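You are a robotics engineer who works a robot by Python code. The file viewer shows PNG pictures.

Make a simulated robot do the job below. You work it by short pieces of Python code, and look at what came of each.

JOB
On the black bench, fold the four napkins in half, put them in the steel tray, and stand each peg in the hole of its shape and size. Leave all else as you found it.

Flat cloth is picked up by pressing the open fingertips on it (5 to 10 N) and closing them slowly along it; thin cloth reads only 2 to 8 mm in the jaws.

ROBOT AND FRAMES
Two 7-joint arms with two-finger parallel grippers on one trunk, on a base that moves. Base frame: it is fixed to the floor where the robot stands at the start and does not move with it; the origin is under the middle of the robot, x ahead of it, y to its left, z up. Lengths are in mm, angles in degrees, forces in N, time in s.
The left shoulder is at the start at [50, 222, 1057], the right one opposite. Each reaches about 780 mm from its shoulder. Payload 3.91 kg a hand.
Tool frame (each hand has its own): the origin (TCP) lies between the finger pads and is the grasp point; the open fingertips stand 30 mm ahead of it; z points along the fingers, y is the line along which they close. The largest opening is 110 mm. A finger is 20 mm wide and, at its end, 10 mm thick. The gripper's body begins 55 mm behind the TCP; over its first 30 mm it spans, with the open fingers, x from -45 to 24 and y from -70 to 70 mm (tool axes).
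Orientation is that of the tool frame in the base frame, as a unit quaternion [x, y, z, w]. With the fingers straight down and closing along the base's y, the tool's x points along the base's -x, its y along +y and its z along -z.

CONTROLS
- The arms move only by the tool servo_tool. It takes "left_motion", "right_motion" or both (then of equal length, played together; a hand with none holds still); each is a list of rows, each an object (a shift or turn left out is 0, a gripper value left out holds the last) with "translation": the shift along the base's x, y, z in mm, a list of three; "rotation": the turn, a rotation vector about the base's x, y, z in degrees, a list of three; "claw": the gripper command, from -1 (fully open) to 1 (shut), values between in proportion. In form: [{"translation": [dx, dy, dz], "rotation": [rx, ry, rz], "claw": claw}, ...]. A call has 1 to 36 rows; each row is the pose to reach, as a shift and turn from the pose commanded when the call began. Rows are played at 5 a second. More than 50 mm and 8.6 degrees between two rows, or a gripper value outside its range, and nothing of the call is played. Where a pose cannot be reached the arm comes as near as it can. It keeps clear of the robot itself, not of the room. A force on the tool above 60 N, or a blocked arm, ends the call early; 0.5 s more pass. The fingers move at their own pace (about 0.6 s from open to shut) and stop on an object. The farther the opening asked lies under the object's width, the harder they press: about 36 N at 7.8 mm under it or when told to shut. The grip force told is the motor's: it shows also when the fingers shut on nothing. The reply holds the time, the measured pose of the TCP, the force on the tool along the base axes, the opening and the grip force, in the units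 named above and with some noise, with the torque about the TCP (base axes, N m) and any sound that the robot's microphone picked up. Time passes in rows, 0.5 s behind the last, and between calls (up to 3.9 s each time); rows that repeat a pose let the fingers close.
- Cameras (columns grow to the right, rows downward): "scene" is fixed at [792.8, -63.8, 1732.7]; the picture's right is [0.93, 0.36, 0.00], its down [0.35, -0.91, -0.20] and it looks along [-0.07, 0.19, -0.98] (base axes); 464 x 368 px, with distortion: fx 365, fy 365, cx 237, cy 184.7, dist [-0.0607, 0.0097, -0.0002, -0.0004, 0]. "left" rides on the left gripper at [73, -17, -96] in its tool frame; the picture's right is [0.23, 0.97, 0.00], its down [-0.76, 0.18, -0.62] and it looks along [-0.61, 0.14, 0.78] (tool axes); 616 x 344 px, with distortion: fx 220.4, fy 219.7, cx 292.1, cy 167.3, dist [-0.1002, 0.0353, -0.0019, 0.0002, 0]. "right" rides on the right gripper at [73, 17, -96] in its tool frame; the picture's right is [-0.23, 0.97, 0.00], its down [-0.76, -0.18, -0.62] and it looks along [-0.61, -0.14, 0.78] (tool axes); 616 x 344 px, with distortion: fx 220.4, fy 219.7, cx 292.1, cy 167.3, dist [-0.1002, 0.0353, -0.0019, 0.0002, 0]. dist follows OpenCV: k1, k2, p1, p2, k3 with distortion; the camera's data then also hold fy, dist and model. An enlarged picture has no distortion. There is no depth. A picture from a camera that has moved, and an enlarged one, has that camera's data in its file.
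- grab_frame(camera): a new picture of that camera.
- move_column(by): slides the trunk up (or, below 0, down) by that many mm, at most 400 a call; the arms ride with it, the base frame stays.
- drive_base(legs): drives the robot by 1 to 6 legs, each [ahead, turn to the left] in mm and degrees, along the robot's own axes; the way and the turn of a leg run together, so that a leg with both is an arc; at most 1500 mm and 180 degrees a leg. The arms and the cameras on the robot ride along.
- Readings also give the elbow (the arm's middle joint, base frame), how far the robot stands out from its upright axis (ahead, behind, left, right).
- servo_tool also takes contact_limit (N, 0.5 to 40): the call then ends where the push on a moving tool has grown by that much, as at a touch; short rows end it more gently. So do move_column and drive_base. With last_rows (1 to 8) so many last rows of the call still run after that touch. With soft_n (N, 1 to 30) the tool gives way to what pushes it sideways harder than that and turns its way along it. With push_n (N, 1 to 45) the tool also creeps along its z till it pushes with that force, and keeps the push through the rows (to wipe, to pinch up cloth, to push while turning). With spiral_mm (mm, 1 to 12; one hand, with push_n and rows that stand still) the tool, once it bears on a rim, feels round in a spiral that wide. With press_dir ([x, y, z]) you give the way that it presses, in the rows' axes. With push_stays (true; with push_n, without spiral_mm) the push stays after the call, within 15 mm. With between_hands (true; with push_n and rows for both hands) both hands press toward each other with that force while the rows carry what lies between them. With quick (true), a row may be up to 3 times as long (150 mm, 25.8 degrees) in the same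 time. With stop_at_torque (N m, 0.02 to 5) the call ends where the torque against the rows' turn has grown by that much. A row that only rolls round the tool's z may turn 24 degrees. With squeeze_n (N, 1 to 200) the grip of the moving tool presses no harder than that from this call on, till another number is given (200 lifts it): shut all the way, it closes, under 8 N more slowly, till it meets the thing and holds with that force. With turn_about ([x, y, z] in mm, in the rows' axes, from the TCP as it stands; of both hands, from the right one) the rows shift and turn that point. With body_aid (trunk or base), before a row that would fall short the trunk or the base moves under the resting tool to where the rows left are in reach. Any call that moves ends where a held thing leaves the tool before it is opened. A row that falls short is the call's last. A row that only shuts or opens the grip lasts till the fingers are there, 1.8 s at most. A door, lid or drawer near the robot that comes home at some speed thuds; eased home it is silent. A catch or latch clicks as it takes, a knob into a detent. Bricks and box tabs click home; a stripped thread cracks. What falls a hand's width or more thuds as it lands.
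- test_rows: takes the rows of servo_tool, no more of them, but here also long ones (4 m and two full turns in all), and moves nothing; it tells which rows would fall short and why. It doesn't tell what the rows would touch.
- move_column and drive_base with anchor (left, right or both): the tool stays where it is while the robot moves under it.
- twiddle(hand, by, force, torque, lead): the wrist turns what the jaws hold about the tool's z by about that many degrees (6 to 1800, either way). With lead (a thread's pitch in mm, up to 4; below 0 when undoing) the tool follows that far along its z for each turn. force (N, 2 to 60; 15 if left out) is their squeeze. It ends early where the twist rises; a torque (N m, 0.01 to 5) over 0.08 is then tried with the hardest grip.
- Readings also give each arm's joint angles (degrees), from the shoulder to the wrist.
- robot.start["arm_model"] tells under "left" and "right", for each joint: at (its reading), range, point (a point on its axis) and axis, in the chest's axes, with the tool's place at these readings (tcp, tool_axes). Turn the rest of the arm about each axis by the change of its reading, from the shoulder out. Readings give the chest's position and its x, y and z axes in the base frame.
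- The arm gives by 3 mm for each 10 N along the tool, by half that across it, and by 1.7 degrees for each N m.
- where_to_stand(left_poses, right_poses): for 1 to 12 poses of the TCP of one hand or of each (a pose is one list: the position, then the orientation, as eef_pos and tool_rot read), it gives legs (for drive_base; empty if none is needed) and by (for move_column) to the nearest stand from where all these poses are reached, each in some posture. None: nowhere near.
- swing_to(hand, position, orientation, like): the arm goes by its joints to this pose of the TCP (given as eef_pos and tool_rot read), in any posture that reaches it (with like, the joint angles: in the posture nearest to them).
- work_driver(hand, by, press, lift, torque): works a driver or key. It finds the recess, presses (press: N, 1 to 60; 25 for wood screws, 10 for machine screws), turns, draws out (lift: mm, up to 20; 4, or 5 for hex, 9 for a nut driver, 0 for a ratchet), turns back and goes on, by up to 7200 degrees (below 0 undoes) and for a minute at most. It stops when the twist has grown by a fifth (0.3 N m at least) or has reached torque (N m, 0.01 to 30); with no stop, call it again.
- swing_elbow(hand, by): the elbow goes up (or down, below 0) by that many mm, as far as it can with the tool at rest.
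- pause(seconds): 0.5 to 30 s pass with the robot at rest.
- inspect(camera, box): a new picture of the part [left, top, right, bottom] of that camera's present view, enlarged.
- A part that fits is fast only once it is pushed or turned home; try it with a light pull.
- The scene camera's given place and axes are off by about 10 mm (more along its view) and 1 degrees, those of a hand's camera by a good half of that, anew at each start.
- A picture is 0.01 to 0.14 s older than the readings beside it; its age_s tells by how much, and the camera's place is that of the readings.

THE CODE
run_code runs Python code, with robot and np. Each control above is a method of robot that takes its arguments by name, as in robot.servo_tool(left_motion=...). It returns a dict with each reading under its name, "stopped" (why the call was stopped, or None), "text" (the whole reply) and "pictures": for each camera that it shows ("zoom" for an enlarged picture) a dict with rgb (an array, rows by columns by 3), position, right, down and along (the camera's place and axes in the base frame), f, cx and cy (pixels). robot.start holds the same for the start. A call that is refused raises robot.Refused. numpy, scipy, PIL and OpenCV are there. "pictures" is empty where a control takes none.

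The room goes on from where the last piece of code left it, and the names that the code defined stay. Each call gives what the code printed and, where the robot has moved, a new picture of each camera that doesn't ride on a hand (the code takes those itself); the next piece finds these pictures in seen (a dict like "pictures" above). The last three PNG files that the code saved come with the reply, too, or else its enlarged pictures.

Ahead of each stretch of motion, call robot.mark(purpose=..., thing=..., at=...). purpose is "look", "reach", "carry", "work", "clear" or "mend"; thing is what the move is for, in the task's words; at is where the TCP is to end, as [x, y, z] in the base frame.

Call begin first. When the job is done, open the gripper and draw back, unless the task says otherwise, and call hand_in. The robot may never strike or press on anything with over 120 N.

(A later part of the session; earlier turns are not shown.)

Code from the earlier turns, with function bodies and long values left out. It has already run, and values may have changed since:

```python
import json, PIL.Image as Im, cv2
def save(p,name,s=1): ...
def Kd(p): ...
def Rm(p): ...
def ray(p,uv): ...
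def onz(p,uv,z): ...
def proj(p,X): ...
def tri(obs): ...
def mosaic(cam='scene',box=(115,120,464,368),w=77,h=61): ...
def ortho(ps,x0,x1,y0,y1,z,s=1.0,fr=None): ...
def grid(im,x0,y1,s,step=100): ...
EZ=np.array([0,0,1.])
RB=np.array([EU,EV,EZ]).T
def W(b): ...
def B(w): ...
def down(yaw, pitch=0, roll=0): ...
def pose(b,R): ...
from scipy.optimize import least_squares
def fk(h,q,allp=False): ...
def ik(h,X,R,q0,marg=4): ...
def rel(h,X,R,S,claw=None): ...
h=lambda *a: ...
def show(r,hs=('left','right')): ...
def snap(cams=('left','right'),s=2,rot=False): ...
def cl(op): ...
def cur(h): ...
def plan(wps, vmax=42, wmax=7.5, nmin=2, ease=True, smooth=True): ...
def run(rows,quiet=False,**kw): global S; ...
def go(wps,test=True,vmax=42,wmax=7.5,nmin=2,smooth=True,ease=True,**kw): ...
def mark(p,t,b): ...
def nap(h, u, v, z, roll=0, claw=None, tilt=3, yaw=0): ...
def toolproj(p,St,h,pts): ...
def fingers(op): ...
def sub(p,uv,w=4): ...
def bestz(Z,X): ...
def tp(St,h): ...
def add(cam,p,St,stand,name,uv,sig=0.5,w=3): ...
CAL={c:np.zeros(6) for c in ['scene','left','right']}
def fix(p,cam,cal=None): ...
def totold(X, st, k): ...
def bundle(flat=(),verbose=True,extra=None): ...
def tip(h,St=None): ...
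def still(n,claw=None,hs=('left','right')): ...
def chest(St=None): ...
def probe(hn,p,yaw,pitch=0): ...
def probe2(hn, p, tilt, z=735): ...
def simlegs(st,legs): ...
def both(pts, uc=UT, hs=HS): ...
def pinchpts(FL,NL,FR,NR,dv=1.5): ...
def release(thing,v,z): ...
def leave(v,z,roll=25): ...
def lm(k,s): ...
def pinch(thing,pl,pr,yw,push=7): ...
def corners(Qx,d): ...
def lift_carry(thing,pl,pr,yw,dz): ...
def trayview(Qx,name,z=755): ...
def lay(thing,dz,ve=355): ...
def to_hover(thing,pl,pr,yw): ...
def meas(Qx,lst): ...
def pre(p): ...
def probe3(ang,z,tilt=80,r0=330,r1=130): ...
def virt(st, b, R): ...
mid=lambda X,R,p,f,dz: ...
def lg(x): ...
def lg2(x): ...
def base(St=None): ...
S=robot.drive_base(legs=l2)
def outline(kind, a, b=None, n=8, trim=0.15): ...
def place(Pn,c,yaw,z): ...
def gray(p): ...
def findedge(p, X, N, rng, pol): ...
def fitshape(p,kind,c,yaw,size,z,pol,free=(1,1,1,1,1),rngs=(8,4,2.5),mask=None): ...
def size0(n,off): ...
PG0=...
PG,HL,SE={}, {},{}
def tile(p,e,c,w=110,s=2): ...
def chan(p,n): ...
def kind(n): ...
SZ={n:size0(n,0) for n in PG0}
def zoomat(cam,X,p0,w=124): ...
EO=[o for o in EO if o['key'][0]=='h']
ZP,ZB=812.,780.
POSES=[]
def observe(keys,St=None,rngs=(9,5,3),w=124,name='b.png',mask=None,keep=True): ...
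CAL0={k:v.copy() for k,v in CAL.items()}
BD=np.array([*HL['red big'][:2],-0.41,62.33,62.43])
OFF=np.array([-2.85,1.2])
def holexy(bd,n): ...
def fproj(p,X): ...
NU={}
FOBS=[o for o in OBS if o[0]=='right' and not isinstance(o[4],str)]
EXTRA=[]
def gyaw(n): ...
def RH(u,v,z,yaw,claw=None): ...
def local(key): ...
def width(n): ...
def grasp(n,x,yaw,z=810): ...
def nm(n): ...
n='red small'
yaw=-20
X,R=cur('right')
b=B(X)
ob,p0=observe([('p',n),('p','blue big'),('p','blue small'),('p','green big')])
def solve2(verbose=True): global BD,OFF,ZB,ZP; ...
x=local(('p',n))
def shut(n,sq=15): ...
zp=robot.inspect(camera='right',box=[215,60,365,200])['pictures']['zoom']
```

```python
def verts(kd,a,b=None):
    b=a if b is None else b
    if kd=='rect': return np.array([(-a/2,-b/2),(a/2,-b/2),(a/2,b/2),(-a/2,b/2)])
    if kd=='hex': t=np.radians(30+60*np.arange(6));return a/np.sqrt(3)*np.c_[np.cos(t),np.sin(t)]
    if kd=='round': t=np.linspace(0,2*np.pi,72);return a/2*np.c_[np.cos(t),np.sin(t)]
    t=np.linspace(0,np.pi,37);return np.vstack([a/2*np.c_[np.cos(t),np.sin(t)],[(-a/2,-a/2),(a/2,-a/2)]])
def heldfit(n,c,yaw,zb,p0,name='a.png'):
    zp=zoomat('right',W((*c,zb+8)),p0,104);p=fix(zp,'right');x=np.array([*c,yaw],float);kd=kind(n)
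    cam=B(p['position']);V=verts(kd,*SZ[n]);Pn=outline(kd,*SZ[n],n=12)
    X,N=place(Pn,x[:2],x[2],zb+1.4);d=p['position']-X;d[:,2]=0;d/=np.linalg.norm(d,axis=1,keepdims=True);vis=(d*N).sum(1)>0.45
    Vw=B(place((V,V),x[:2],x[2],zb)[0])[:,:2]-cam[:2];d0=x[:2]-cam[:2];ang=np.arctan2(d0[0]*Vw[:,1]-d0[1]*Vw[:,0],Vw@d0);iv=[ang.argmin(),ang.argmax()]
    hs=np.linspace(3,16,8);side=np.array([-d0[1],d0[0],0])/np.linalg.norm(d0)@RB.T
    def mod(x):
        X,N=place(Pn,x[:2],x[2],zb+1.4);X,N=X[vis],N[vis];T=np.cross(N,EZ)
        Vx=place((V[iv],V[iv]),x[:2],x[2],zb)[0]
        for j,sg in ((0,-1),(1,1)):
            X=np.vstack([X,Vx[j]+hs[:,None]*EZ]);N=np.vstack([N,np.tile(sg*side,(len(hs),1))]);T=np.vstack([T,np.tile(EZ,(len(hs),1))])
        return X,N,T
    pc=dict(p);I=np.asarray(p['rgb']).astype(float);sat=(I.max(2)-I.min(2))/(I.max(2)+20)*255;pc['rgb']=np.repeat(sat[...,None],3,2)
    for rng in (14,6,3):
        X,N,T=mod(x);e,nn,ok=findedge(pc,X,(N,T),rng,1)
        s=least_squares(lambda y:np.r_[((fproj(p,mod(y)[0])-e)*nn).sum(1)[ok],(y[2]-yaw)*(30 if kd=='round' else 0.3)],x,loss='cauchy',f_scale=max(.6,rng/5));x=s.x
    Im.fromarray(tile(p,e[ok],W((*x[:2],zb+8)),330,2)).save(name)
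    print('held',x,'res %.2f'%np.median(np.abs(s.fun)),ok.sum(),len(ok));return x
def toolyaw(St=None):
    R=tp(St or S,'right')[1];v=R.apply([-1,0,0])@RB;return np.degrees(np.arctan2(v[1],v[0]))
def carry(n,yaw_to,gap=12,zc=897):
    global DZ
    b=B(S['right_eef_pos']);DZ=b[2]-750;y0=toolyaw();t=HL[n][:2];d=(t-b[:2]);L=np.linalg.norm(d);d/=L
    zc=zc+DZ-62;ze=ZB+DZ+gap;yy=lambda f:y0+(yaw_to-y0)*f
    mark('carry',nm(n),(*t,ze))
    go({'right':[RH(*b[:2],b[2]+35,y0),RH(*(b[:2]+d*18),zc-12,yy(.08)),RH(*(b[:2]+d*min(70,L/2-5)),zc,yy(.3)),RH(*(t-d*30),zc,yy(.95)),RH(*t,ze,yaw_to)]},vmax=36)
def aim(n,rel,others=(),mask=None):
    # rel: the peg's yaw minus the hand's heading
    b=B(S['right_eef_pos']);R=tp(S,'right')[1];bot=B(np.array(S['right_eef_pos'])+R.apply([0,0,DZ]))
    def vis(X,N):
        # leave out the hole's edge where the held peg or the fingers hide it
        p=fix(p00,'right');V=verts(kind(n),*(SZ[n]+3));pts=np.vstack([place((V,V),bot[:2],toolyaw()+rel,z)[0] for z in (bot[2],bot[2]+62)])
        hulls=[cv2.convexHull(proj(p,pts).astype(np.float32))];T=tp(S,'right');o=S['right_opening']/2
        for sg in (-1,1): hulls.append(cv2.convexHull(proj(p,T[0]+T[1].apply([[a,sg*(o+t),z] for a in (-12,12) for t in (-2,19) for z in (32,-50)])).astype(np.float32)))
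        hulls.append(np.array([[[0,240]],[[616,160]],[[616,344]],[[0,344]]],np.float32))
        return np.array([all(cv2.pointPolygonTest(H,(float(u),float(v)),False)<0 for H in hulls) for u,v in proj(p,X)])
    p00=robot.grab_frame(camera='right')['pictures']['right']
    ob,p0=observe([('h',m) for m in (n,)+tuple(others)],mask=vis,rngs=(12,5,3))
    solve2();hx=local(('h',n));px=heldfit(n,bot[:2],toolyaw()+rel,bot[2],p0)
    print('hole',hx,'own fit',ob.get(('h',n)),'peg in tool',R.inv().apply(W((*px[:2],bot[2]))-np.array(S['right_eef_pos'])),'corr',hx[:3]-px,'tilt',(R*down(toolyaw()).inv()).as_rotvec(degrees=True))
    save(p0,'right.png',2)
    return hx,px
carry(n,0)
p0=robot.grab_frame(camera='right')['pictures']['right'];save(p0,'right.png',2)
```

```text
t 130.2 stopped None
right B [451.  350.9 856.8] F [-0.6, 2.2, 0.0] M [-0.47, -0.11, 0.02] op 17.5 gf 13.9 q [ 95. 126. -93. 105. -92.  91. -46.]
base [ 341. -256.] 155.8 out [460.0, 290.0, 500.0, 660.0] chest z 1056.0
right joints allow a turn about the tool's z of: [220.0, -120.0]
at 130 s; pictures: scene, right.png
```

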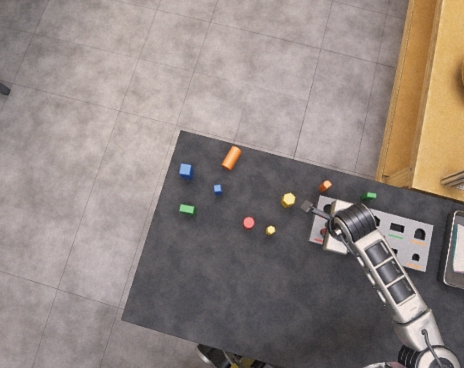

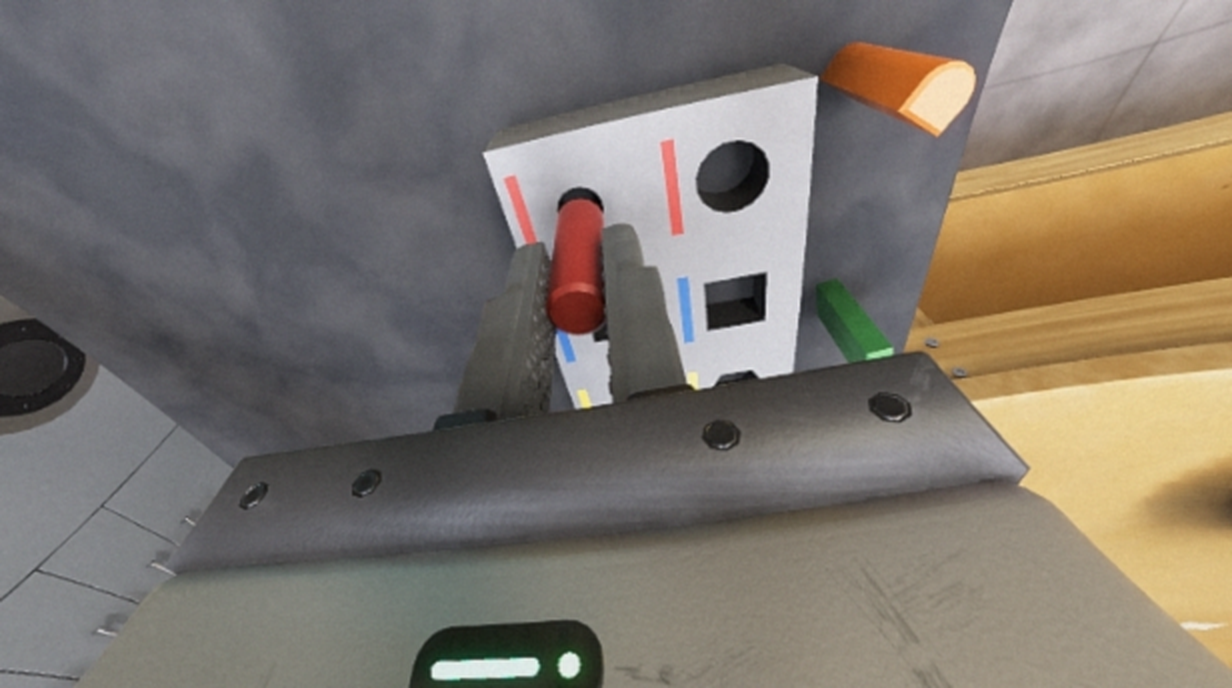

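```python
def observe(keys,St=None,rngs=(9,5,3),w=124,name='b.png',mask=None,keep=True):
    St=St or S;r0=robot.grab_frame(camera='right');p0=r0['pictures']['right'];POSES.append(tp(St,'right'));tiles=[];out={}
    last=NU[max(NU)] if NU else np.zeros(6)
    for key in keys:
        t,n=key;x=(PG if t=='p' else HL)[n];z=ZP if t=='p' else ZB
        zp=zoomat('right',W((*x[:2],z)),p0,w);p=fix(zp,'right')
        try:
            y,r,E=fitshape(chan(p,n) if t=='p' else p,kind(n),x[:2],x[2],SZ[n]+OFF[0 if t=='p' else 1],z,1 if t=='p' else -1,free=(1,1,1,0,0),rngs=rngs,mask=mask)
        except Exception as ex: print(key,'failed',ex);continue
        good=r<1.0 and E[2].mean()>(0.45 if mask is None else 0.2) and np.linalg.norm(y[:2]-x[:2])<4
        print(key,y[:3],'diff',y[:3]-x[:3],'res %.2f'%r,'%d/%d'%(E[2].sum(),len(E[2])),'' if good else 'BAD')
        if good:
            out[key]=y
            if keep: EO.append(dict(cam='right',p=zp,key=key,E=E,pose=len(POSES)-1))
        tiles.append(tile(p,E[0],W((*x[:2],z)),300,1))
    while len(tiles)%4: tiles.append(np.zeros_like(tiles[0]))
    Im.fromarray(np.vstack([np.hstack(tiles[i:i+4]) for i in range(0,len(tiles),4)])).save(name)
    return out,p0
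hx,px=aim(n,0,['red big','blue big'])
```

```text
('h', 'red small') [451.65 350.27  -0.56] diff [ 0.54 -0.74  0.  ] res 0.44 14/32 
('h', 'red big') [452.32 412.11  -0.56] diff [ 0.6  -0.91  0.  ] res 0.65 32/32 
('h', 'blue big') [514.25 411.55  -0.54] diff [ 0.58 -0.85  0.02] res 0.07 32/32 
right [ 1.67  1.73 -0.88 -0.65 -0.38  0.16] ZP 811.32 ZB 783.19 BD [452.   412.69  -0.61  61.97  62.02] OFF [-2.92  1.05]
nu [array([ 0.33,  0.68,  0.03,  0.03, -0.01, -0.05]), array([ 0.43, -0.42, -0.03,  0.01, -0.02, -0.01])]
rms [0.2 0.3 0.3 0.4 0.2 0.2 0.1 0.4 0.6 0.1]
held [450.98 350.77  -0.13] res 0.32 27 31
hole [451.74 350.23  -0.62 783.16] own fit [451.65 350.27  -0.56  19.03  19.03] peg in tool [ 0.14  0.27 62.  ] corr [ 0.75 -0.55 -0.49] tilt [-0.34 -0.13 -0.  ]
at 130 s; pictures: b.png, a.png, right.png
```

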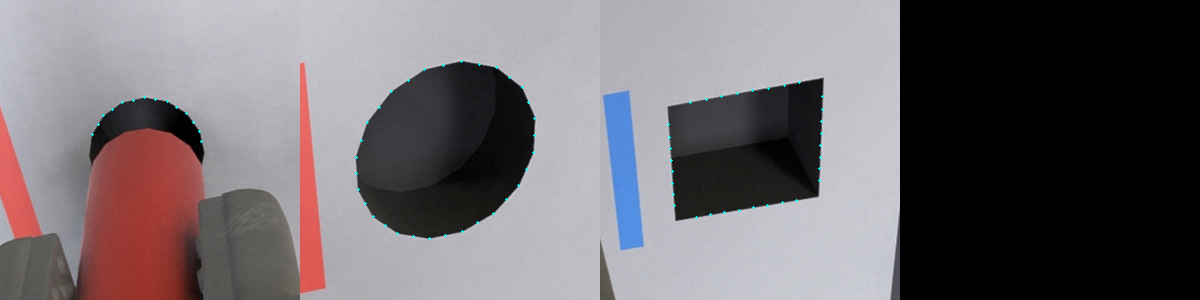

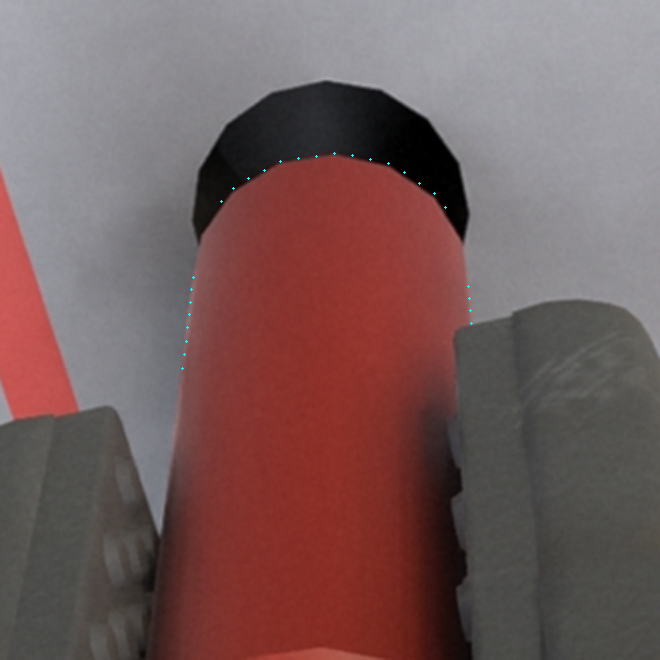

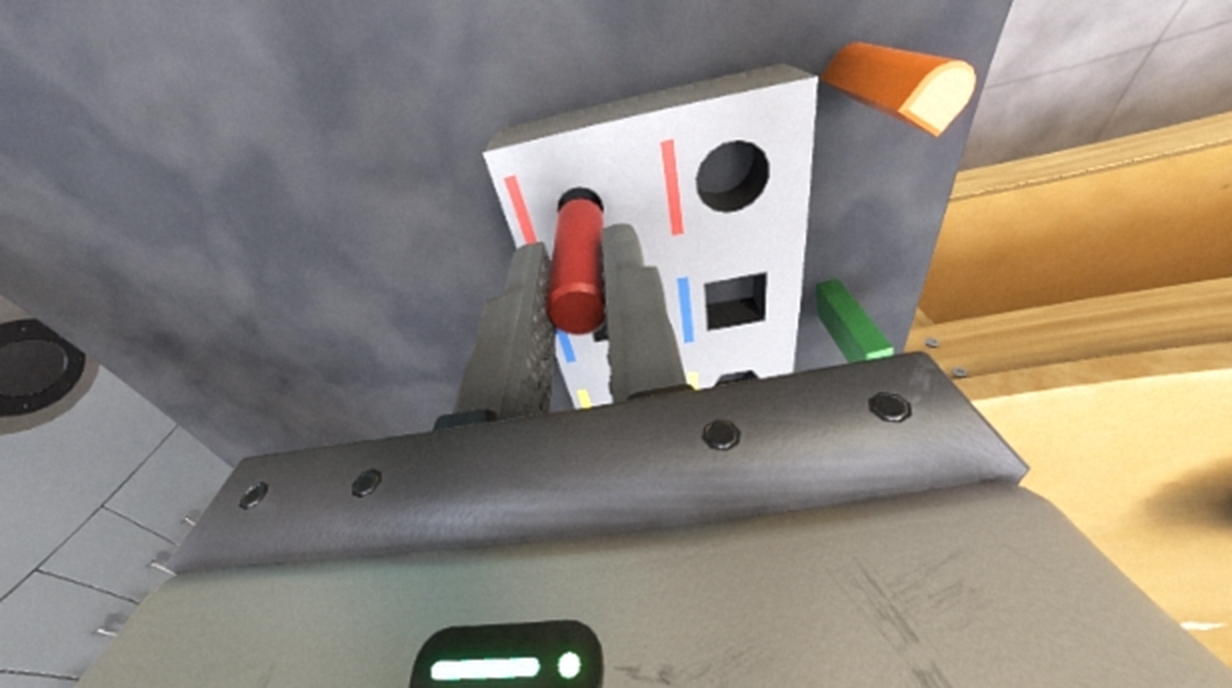

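```python
o=EO[-1];p=fix(o['p'],'right');hb=local(('h','blue big'))
c0=proj(p,W((*HL['blue big'][:2],ZB)))
uv=c0+np.array([789-600,138])-149.5
for dpt in (20,22,24,26,28): print(dpt,proj(p,W((hb[0]+14.5,hb[1]+14.4,ZB-dpt)))-uv)
```

```text
20 [2.68 1.41]
22 [ 0.02 -3.7 ]
24 [-2.61 -8.75]
26 [ -5.2  -13.73]
28 [ -7.76 -18.65]
at 130 s; pictures: none, as the robot has not moved
```

```python
DEPTH=21.5
def insert(n,hx,px,useyaw=True,lim=6):
    b=B(S['right_eef_pos']);c=hx[:2]-px[:2];dy=(hx[2]-px[2]) if useyaw else 0.
    zend=ZB-DEPTH+DZ;D=b[2]-zend;gap=b[2]-DZ-ZB
    ds=[gap*0.35,gap*0.7,gap]+list(np.linspace(gap+3.5,D-3,5))+[D-1,D+0.5,D+2,D+3.5]
    rows=[dict(translation=[float(v) for v in (np.r_[c*min(1,(i+1)/1.5),-d]@RB.T)],rotation=[0,0,float(dy*min(1,(i+1)/1.5))]) for i,d in enumerate(ds)]
    mark('carry',nm(n),(*hx[:2],zend))
    run({'right_motion':rows},contact_limit=lim)
    e=B(S['right_eef_pos']);print('peg bottom at %.1f under the top'%(ZB-(e[2]-DZ)))
    return ZB-(e[2]-DZ)
insert(n,hx,px,False)
zp=robot.inspect(camera='right',box=[215,60,365,200])['pictures']['zoom'];save(zp,'a.png',2)
```

```text
t 133.3 stopped stopped in row 12 (right hand): the force on the tool changed by as much as was asked; the commanded pose now lies on the row's line, as far along as the tool got
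right B [451.  350.1 823.7] F [0.8, 0.6, 1.3] M [-0.07, 0.02, -0.1] op 17.5 gf 14.2 q [  96.  126. -100.  104.  -95.   86.  -46.]
base [ 341. -256.] 155.8 out [460.0, 290.0, 500.0, 660.0] chest z 1056.7
right joints allow a turn about the tool's z of: [220.0, -120.0]
stopped in row 12 (right hand): the force on the tool changed by as much as was asked; the commanded pose now lies on the row's line, as far along as the tool got
peg bottom at 21.5 under the top
at 133 s; pictures: scene, a.png
```

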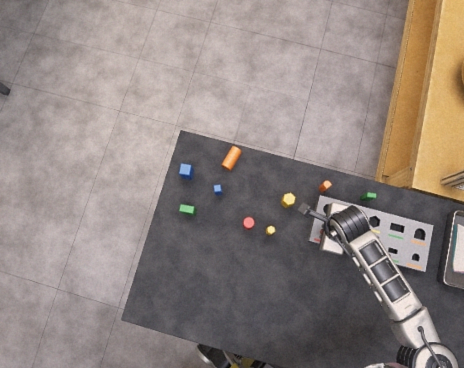

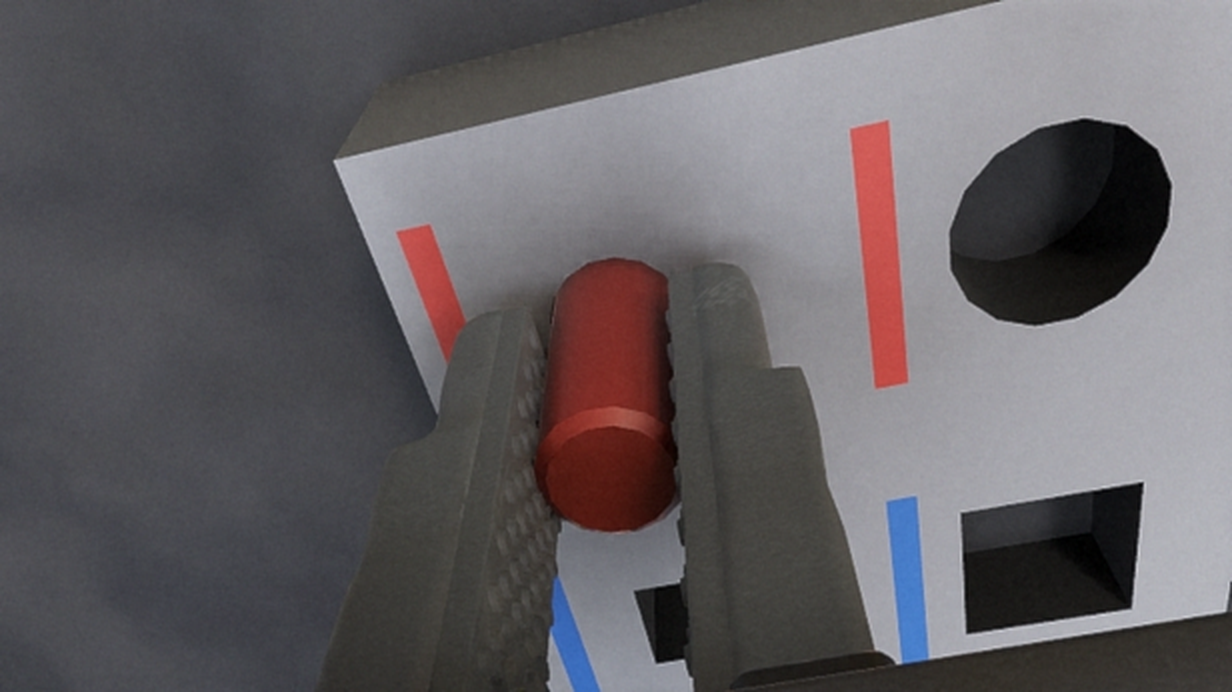

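```python
def letgo(n):
    b=B(S['right_eef_pos']);mark('clear',nm(n),(b[0],b[1],868))
    run({'right_motion':[dict(translation=[0,0,0],claw=cl(width(n)+16))]},quiet=True)
def hover(n,yaw,others=()):
    b=B(S['right_eef_pos']);y0=toolyaw();t=PG[n][:2];d=t-b[:2];L=np.linalg.norm(d);d/=L;op=cl(width(n)+22)
    mark('reach',nm(n),(*t,866))
    go({'right':[RH(*b[:2],b[2]+30,y0),RH(*(b[:2]+d*22),872,y0+(yaw-y0)*.08),RH(*t,866,yaw,op)]},vmax=40)
    ob,p0=observe([('p',m) for m in (n,)+tuple(others)]);solve2();x=local(('p',n));print(x,'own',ob.get(('p',n)))
    save(p0,'right.png',2);return x
letgo(n)
n='blue small';yaw=PG[n][2]
x=hover(n,yaw,['green big'])
```

```text
t 136.5 stopped None
right B [155.3 388.  865.7] F [0.6, 2.3, 0.4] M [-0.42, 0.15, -0.05] op 39.5 gf 0.1 q [ 93.  75. -95.  78. -89.  89. -44.]
base [ 341. -256.] 155.8 out [520.0, 290.0, 500.0, 570.0] chest z 1057.1
right joints allow a turn about the tool's z of: [210.0, -120.0]
('p', 'blue small') [155.82 388.32  22.28] diff [-0.28 -0.72  0.26] res 0.07 32/32 
('p', 'green big') [ 93.99 317.87   4.79] diff [-0.35  0.7   0.23] res 0.02 12/32 BAD
right [ 1.62  1.78 -0.74 -0.66 -0.36  0.14] ZP 811.22 ZB 783.10 BD [452.08 412.58  -0.58  61.98  62.02] OFF [-2.92  1.05]
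nu [array([ 0.45, -0.35, -0.02,  0.01, -0.02, -0.01]), array([-0.11, -0.45, -0.05, -0.01,  0.  ,  0.  ])]
rms [0.3 0.3 0.4 0.2 0.2 0.1 0.4 0.6 0.1 0.1]
[155.99 388.33  22.15 811.17] own [155.82 388.32  22.28  15.08  15.08]
at 136 s; pictures: scene, b.png, right.png
```

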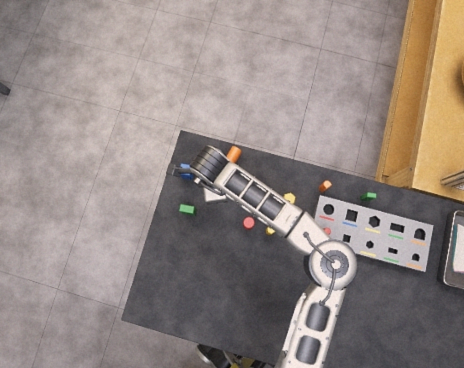

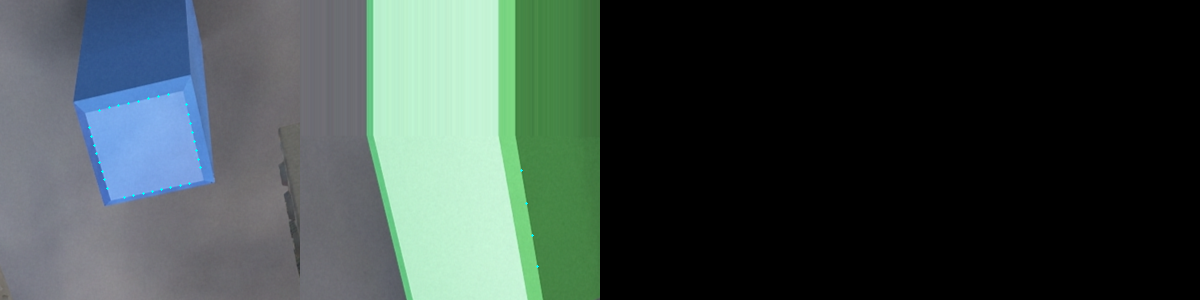

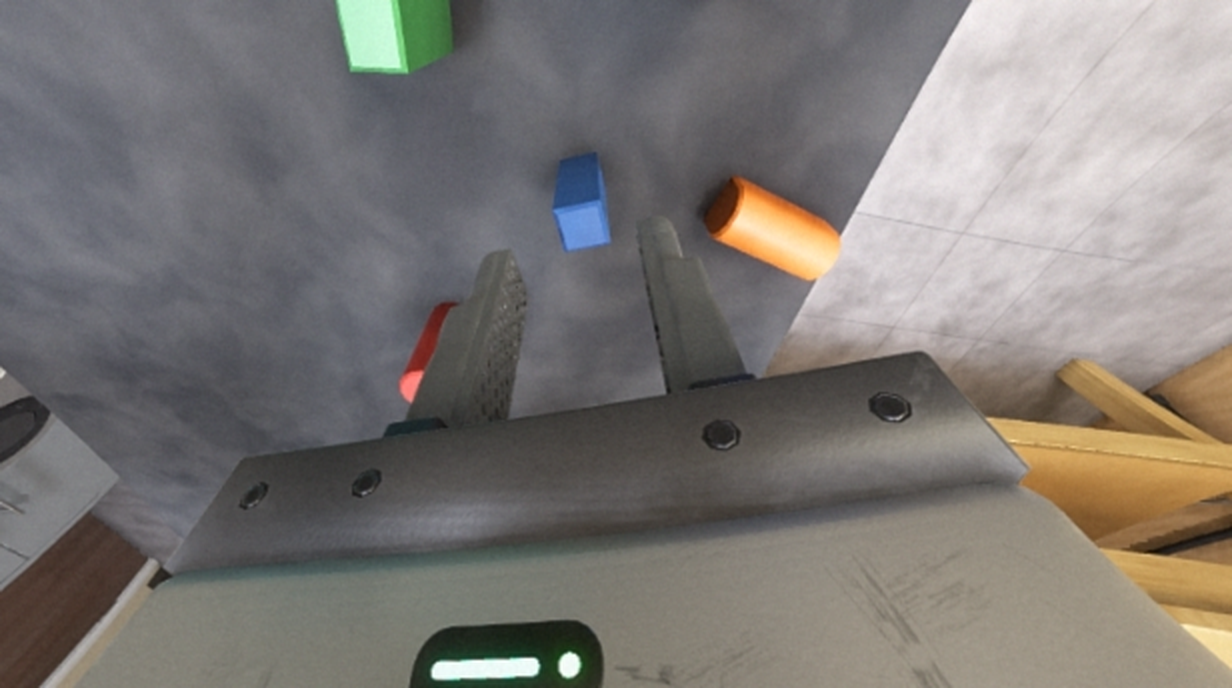

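```python
def grasp(n,x,yaw,z=811,sq=15):
    mark('reach',nm(n),(x[0],x[1],z))
    go({'right':[RH(x[0],x[1],z,yaw)]},vmax=13,quiet=True)
    global G1,G2
    G1=robot.inspect(camera='right',box=[215,60,365,200])['pictures']['zoom']
    # the peg must still stand between the fingers
    uv=proj(fix(G1,'right'),W((x[0],x[1],ZP)));px=np.asarray(G1['rgb'])[int(uv[1])-5:int(uv[1])+5,int(uv[0])-5:int(uv[0])+5].reshape(-1,3).mean(0)
    if (px.max()-px.min())/px.max()<0.25:
        save(G1,'a.png',2);raise RuntimeError('peg not seen %s'%px)
    shut(n,sq)
    G2=robot.inspect(camera='right',box=[215,60,365,200])['pictures']['zoom']
    Im.fromarray(np.hstack([G1['rgb'],G2['rgb']]).astype(np.uint8)).save('g.png')
    if abs(S['right_opening']-width(n))>2.5 or S['right_grip_force']<8: raise RuntimeError('bad grip')
grasp(n,x,x[2])
carry(n,HL[n][2])
hx,px=aim(n,0,['red big','blue big','yellow big'])
```

```text
t 140.2 stopped None
right B [156.2 388.9 811.2] F [0.4, 2.1, 0.1] M [-0.37, 0.08, 0.11] op 17.5 gf 13.4 q [ 86.  74. -96.  77. -89.  80. -44.]
base [ 341. -256.] 155.8 out [520.0, 290.0, 500.0, 570.0] chest z 1057.2
right joints allow a turn about the tool's z of: [210.0, -120.0]
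t 143.6 stopped None
right B [514.  350.1 855.9] F [-0.1, 1.4, 1.2] M [-0.27, -0.07, 0.03] op 17.5 gf 13.8 q [ 96. 134. -93. 101. -94.  92. -56.]
base [ 341. -256.] 155.8 out [460.0, 290.0, 500.0, 680.0] chest z 1057.5
right joints allow a turn about the tool's z of: [230.0, -110.0]
('h', 'blue small') [513.28 349.73  -0.5 ] diff [-0.14 -0.2   0.09] res 0.07 10/32 
('h', 'red big') [452.15 412.23  -0.58] diff [ 0.08 -0.35  0.  ] res 0.85 14/32 
('h', 'blue big') [513.81 411.67  -0.51] diff [-0.24 -0.28  0.07] res 0.07 32/32 
('h', 'yellow big') [575.85 411.12  -0.49] diff [-0.17 -0.19  0.09] res 0.02 48/48 
right [ 1.67  1.84 -0.73 -0.63 -0.38  0.16] ZP 811.20 ZB 783.05 BD [452.03 412.5   -0.6   61.96  62.01] OFF [-2.92  1.05]
nu [array([-0.11, -0.45, -0.04, -0.01,  0.  ,  0.  ]), array([-0.03, -0.17, -0.13,  0.01, -0.03,  0.04])]
rms [0.2 0.1 0.4 0.6 0.1 0.1 0.1 0.8 0.2 0.1]
held [513.38 350.54  -0.83] res 0.14 20 28
hole [513.34 349.69  -0.55 782.93] own fit [513.28 349.73  -0.5   19.05  19.05] peg in tool [ 0.47  0.21 61.2 ] corr [-0.04 -0.85  0.27] tilt [ 0.22  0.12 -0.  ]
at 144 s; pictures: scene, b.png, a.png, right.png
```

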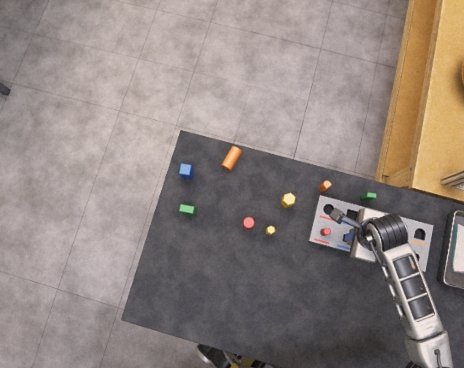

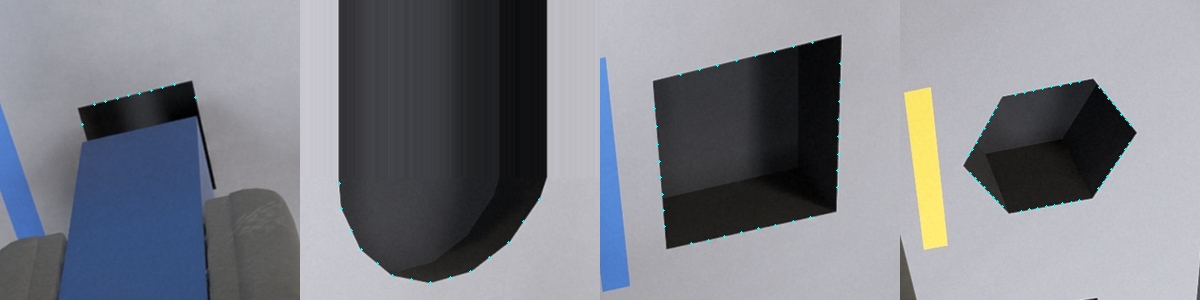

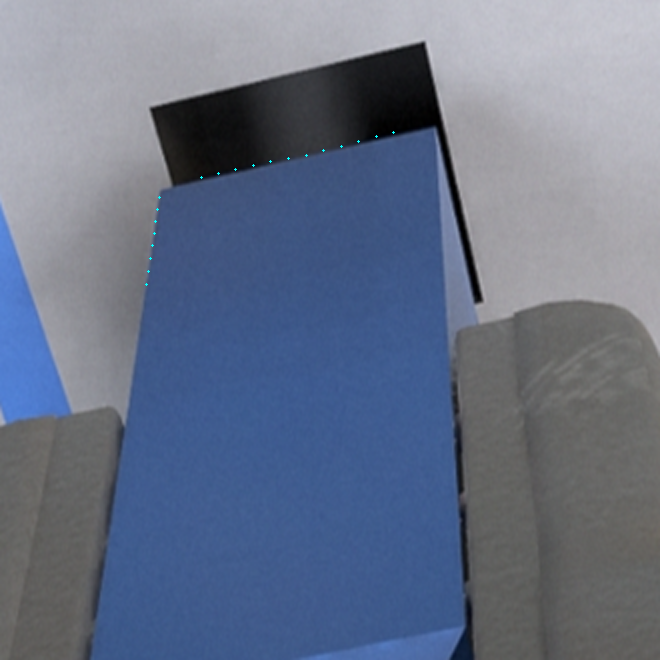

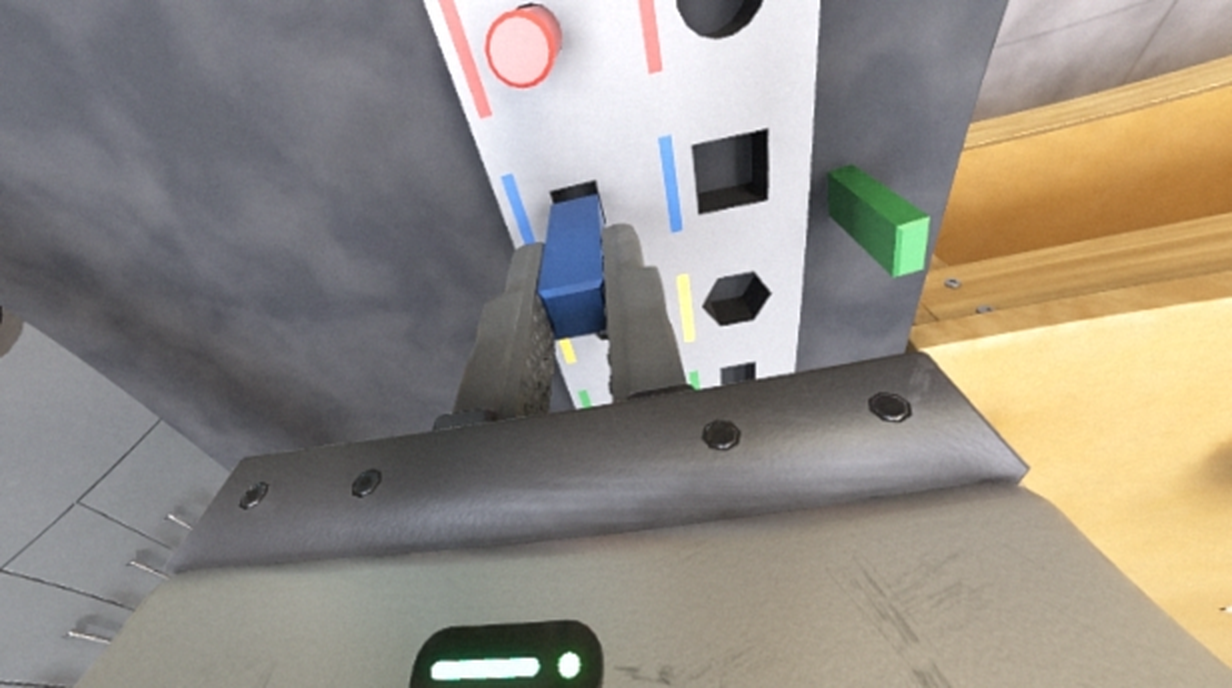

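```python
def finish(n,hx,px,nxt,yaw,others=()):
    d=insert(n,hx,px,kind(n)!='round')
    zp=robot.inspect(camera='right',box=[215,60,365,200])['pictures']['zoom'];save(zp,'a.png',1)
    if d<19.5 or d>23.5: raise RuntimeError('not home')
    letgo(n)
    return hover(nxt,yaw,others)
x=finish(n,hx,px,'blue big',PG['blue big'][2],['green big']);n='blue big'
```

```text
t 146.2 stopped None
right B [513.3 349.2 822.8] F [0.7, 1.8, 6.6] M [-0.52, -0.12, 0.02] op 17.5 gf 13.5 q [ 97. 134. -99. 101. -96.  86. -56.]
base [ 341. -256.] 155.8 out [460.0, 290.0, 500.0, 680.0] chest z 1057.6
right joints allow a turn about the tool's z of: [230.0, -110.0]
peg bottom at 21.5 under the top
t 150.4 stopped None
right B [ 61.2 415.5 863.4] F [0.5, 0.7, 0.7] M [-0.21, 0.07, 0.01] op 48.6 gf 0.0 q [ 91.  52. -94.  46. -87.  89. -36.]
base [ 341. -256.] 155.8 out [630.0, 290.0, 500.0, 560.0] chest z 1057.9
right joints allow a turn about the tool's z of: [200.0, -130.0]
('p', 'blue big') [ 61.79 416.68   5.59] diff [ 0.58  0.89 -0.06] res 0.09 26/32 
('p', 'green big') [ 94.85 317.77   4.47] diff [ 0.46  0.88 -0.1 ] res 0.18 32/32 
right [ 1.73  1.85 -0.78 -0.61 -0.41  0.19] ZP 811.29 ZB 783.12 BD [451.98 412.52  -0.64  61.94  61.99] OFF [-2.92  1.04]
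nu [array([ 0.01, -0.12, -0.13,  0.01, -0.03,  0.04]), array([ 0.28,  0.63,  0.01,  0.01, -0.03, -0.01])]
rms [0.4 0.6 0.1 0.1 0.1 0.8 0.2 0.1 0.1 0.3]
[ 61.67 416.7    5.59 811.3 ] own [ 61.79 416.68   5.59  25.08  25.08]
at 150 s; pictures: scene, a.png, b.png, right.png
```

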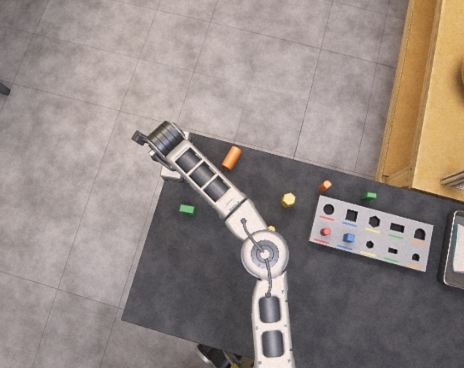

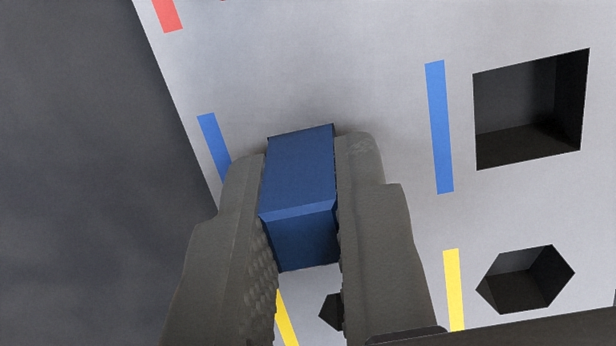

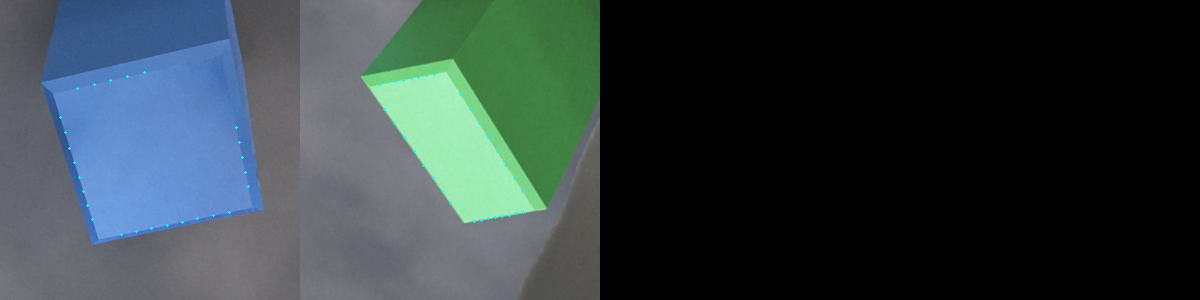

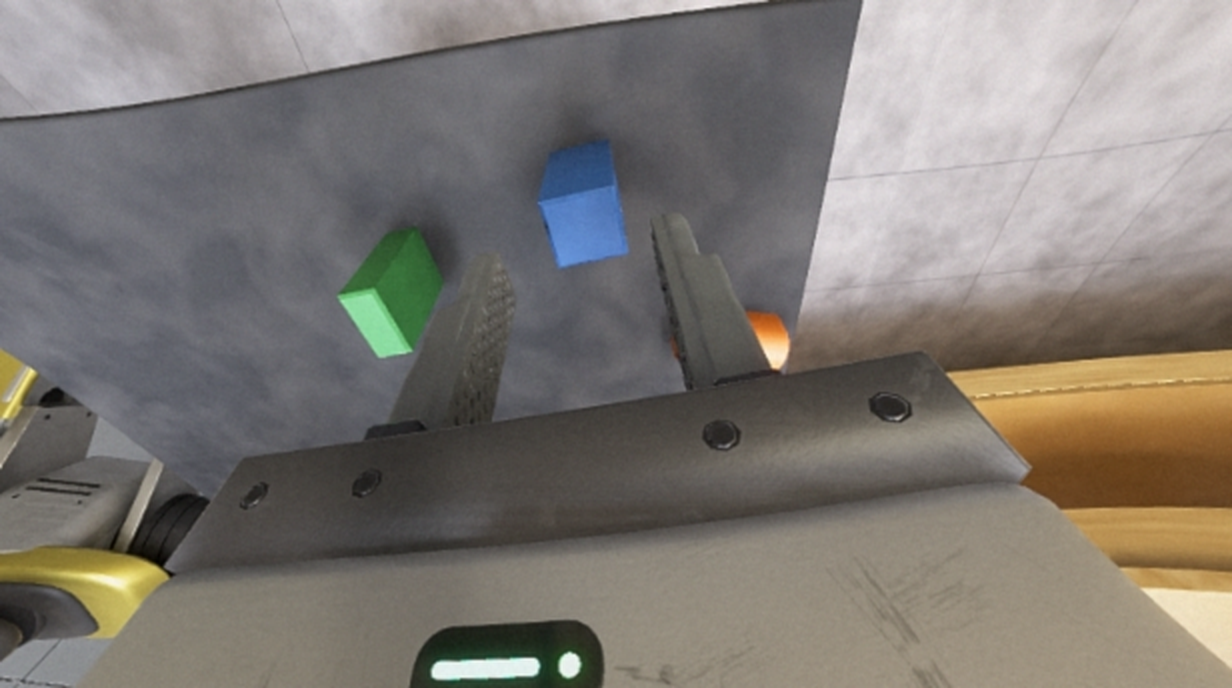

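```python
grasp(n,x,x[2])
carry(n,HL[n][2])
hx,px=aim(n,0,['yellow big','yellow small'])
```

```text
t 153.8 stopped None
right B [ 62.  416.5 810.8] F [-0.8, 2.4, -0.2] M [-0.36, 0.08, -0.02] op 27.7 gf 14.4 q [ 85.  52. -94.  45. -87.  82. -37.]
base [ 341. -256.] 155.8 out [630.0, 290.0, 500.0, 560.0] chest z 1057.9
right joints allow a turn about the tool's z of: [210.0, -130.0]
t 157.4 stopped None
right B [513.9 411.8 855.6] F [0.4, 2.5, -0.5] M [-0.53, 0.16, -0.11] op 27.7 gf 15.2 q [101. 123. -95.  84. -96.  94. -63.]
base [ 341. -256.] 155.8 out [460.0, 290.0, 500.0, 740.0] chest z 1058.2
right joints allow a turn about the tool's z of: [240.0, -110.0]
('h', 'blue big') [   132.4  -33748.98      1.41] diff [  -381.51 -34160.81      2.05] res nan 0/32 BAD
('h', 'yellow big') [575.85 411.13  -0.64] diff [0. 0. 0.] res nan 0/48 BAD
('h', 'yellow small') [575.15 349.14  -0.64] diff [0. 0. 0.] res nan 0/48 BAD
right [ 1.73  1.85 -0.78 -0.61 -0.41  0.19] ZP 811.29 ZB 783.12 BD [451.98 412.52  -0.64  61.94  61.99] OFF [-2.92  1.04]
nu [array([ 0.01, -0.12, -0.13,  0.01, -0.03,  0.04]), array([ 0.28,  0.63,  0.01,  0.01, -0.03, -0.01])]
rms [0.4 0.6 0.1 0.1 0.1 0.8 0.2 0.1 0.1 0.3]
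held [512.8  411.47  -3.06] res 0.60 26 28
hole [513.91 411.83  -0.64 783.12] own fit None peg in tool [ 0.89 -0.34 60.8 ] corr [1.11 0.35 2.42] tilt [-0.01  0.23 -0.  ]
at 157 s; pictures: scene, b.png, a.png, right.png
```

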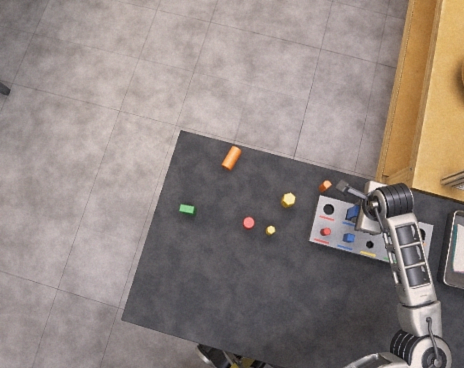

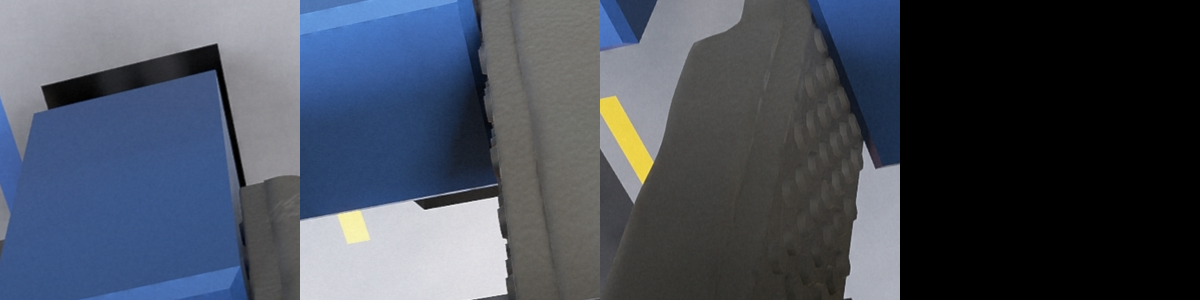

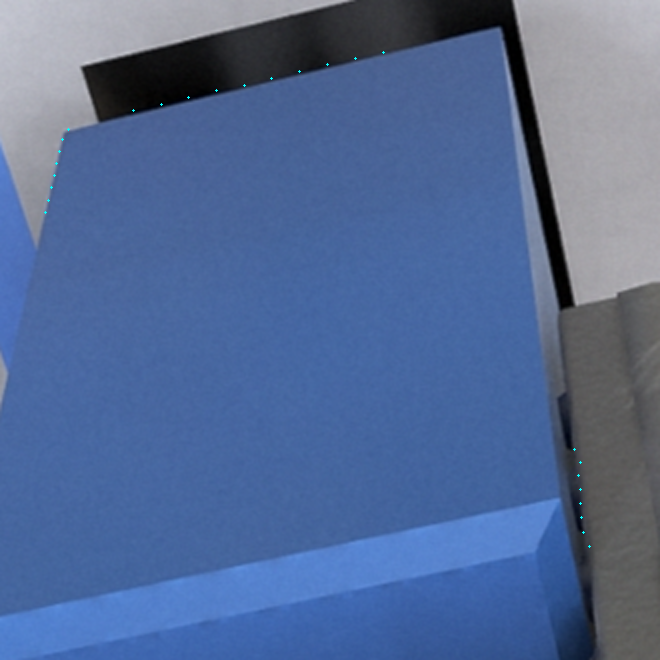

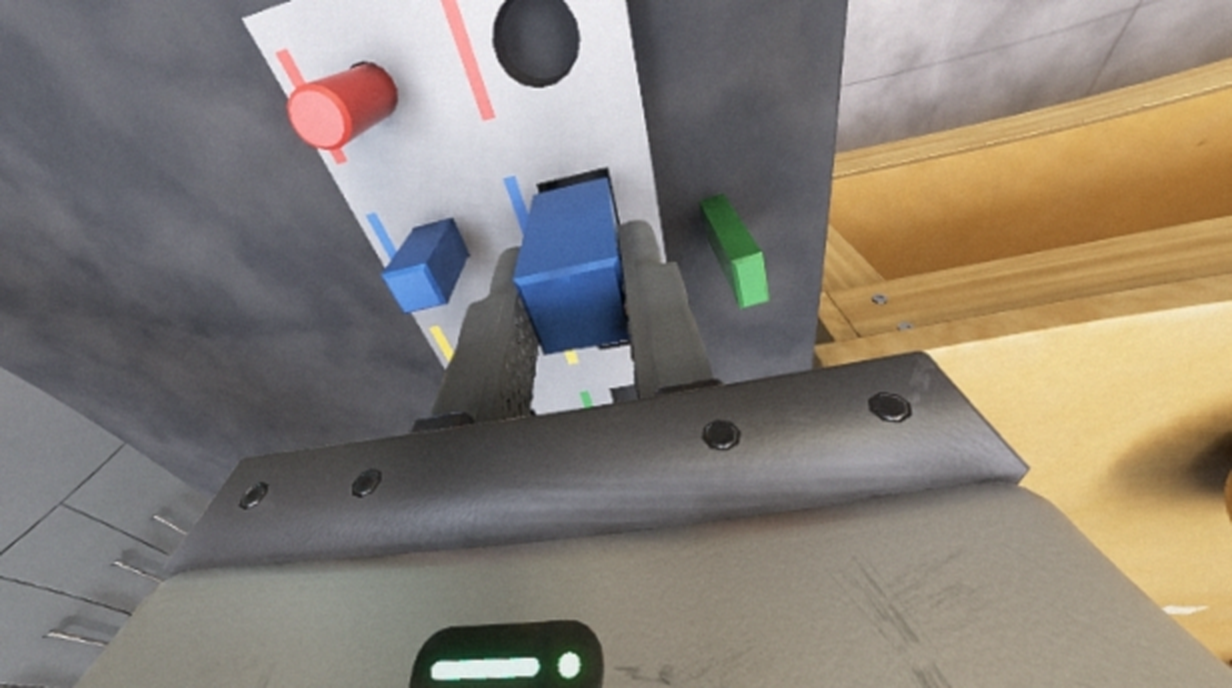

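```python
def fitshape(p,kd,c,yaw,size,z,pol,free=(1,1,1,1,1),rngs=(8,4,2.5),mask=None):
    x=np.array([c[0],c[1],yaw,size[0],size[1]],float);fr=np.array(free,bool);x0=x.copy()
    if kd=='round': fr[2]=False
    if kd!='rect': fr[4]=False
    def mod(x): return place(outline(kd,x[3],x[4]),x[:2],x[2],z)
    for rng in rngs:
        X,N=mod(x);e,n,ok=findedge(p,X,N,rng,pol)
        if mask is not None: ok&=mask(X,N)
        def f(y):
            xx=x.copy();xx[fr]=y;return np.r_[((proj(p,mod(xx)[0])-e)*n).sum(1)[ok],(y-x0[fr])*0.3]
        s=least_squares(f,x[fr],loss='soft_l1' if rng>5 else 'cauchy',f_scale=max(0.4,rng/6));x[fr]=s.x
    return x,(np.median(np.abs(s.fun[:ok.sum()])) if ok.any() else 9),(e[ok],n[ok],ok)
def hidden(p00,X,peg=None):
    p=fix(p00,'right');T=tp(S,'right');o=S['right_opening']/2;hulls=[]
    if peg is not None: hulls.append(cv2.convexHull(proj(p,peg).astype(np.float32)))
    for sg in (-1,1): hulls.append(cv2.convexHull(proj(p,T[0]+T[1].apply([[a,sg*(o+t),z] for a in (-11,11) for t in (-0.8,17) for z in (31,-50)])).astype(np.float32)))
    hulls.append(np.array([[[0,240]],[[616,160]],[[616,344]],[[0,344]]],np.float32))
    return np.array([any(cv2.pointPolygonTest(H,(float(u),float(v)),False)>=0 for H in hulls) for u,v in proj(p,X)])
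def heldfit(n,c,yaw,zb,p0,name='a.png'):
    zp=zoomat('right',W((*c,zb+4)),p0,104);p=fix(zp,'right');x=np.array([*c,yaw],float);kd=kind(n)
    cam=B(p['position']);V=verts(kd,*SZ[n]);Pn=outline(kd,*SZ[n],n=12,trim=0.1)
    X,N=place(Pn,x[:2],x[2],zb+1.4);d=p['position']-X;d[:,2]=0;d/=np.linalg.norm(d,axis=1,keepdims=True);vis=(d*N).sum(1)>0.3
    Vw=B(place((V,V),x[:2],x[2],zb)[0])[:,:2]-cam[:2];d0=x[:2]-cam[:2];ang=np.arctan2(d0[0]*Vw[:,1]-d0[1]*Vw[:,0],Vw@d0);iv=[ang.argmin(),ang.argmax()]
    hs=np.linspace(3,16,8);side=np.array([-d0[1],d0[0],0])/np.linalg.norm(d0)@RB.T
    def mod(x):
        X,N=place(Pn,x[:2],x[2],zb+1.4);X,N=X[vis],N[vis];T=np.cross(N,EZ)
        Vx=place((V[iv],V[iv]),x[:2],x[2],zb)[0]
        for j,sg in ((0,-1),(1,1)):
            X=np.vstack([X,Vx[j]+hs[:,None]*EZ]);N=np.vstack([N,np.tile(sg*side,(len(hs),1))]);T=np.vstack([T,np.tile(EZ,(len(hs),1))])
        return X,N,T
    pc=dict(p);I=np.asarray(p['rgb']).astype(float);pc['rgb']=np.repeat((I.max(2)-I.min(2))[...,None]*1.5,3,2)
    free=~hidden(p0,mod(x)[0])
    for rng in (14,6,3):
        X,N,T=mod(x);e,nn,ok=findedge(pc,X,(N,T),rng,1);ok&=free
        s=least_squares(lambda y:np.r_[((fproj(p,mod(y)[0])-e)*nn).sum(1)[ok],(y[2]-yaw)*(30 if kd=='round' else 0.5),(y[:2]-c)*0.3],x,loss='soft_l1',f_scale=max(.6,rng/5));x=s.x
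    im=tile(p,e[ok],W((*x[:2],zb+4)),330,2);Im.fromarray(im).save(name)
    print('held',x,'res %.2f'%np.median(np.abs(s.fun)),ok.sum(),len(ok));return x
def aim(n,rel,others=()):
    b=B(S['right_eef_pos']);R=tp(S,'right')[1];bot=B(np.array(S['right_eef_pos'])+R.apply([0,0,DZ]))
    p00=robot.grab_frame(camera='right')['pictures']['right']
    px=heldfit(n,bot[:2],toolyaw()+rel,bot[2],p00)
    V=verts(kind(n),*(SZ[n]+1.2));pts=np.vstack([place((V,V),px[:2],px[2],z)[0] for z in (bot[2]+1,bot[2]+62)])
    ob,p0=observe([('h',m) for m in (n,)+tuple(others)],mask=lambda X,N:~hidden(p00,X,pts),rngs=(12,5,3))
    solve2();hx=local(('h',n));px=heldfit(n,bot[:2],toolyaw()+rel,bot[2],p0)
    print('hole',hx,'own fit',ob.get(('h',n)),'peg in tool',R.inv().apply(W((*px[:2],bot[2]))-np.array(S['right_eef_pos'])),'corr',hx[:3]-px,'tilt',(R*down(toolyaw()).inv()).as_rotvec(degrees=True))
    save(p0,'right.png',2)
    return hx,px
hx,px=aim(n,0,['red big'])
```

```text
held [512.83 411.7   -0.66] res 0.13 20 28
('h', 'blue big') [513.94 411.77  -0.59] diff [ 0.03 -0.05  0.05] res 0.04 15/32 
('h', 'red big') [452.15 412.5   -0.64] diff [ 0.17 -0.02  0.  ] res 1.09 26/32 BAD
right [ 1.73  1.85 -0.78 -0.61 -0.41  0.19] ZP 811.28 ZB 783.12 BD [451.98 412.51  -0.64  61.94  61.99] OFF [-2.92  1.04]
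nu [array([ 0.28,  0.63,  0.01,  0.01, -0.03, -0.01]), array([ 0.03, -0.03,  0.  , -0.  , -0.  ,  0.  ])]
rms [0.6 0.1 0.1 0.1 0.8 0.2 0.1 0.1 0.3 0. ]
held [512.83 411.71  -0.66] res 0.13 20 28
hole [513.94 411.77  -0.64 783.12] own fit [513.94 411.77  -0.59  29.04  29.04] peg in tool [ 0.87 -0.1  60.8 ] corr [1.11 0.07 0.01] tilt [-0.01  0.23 -0.  ]
at 157 s; pictures: b.png, a.png, right.png
```

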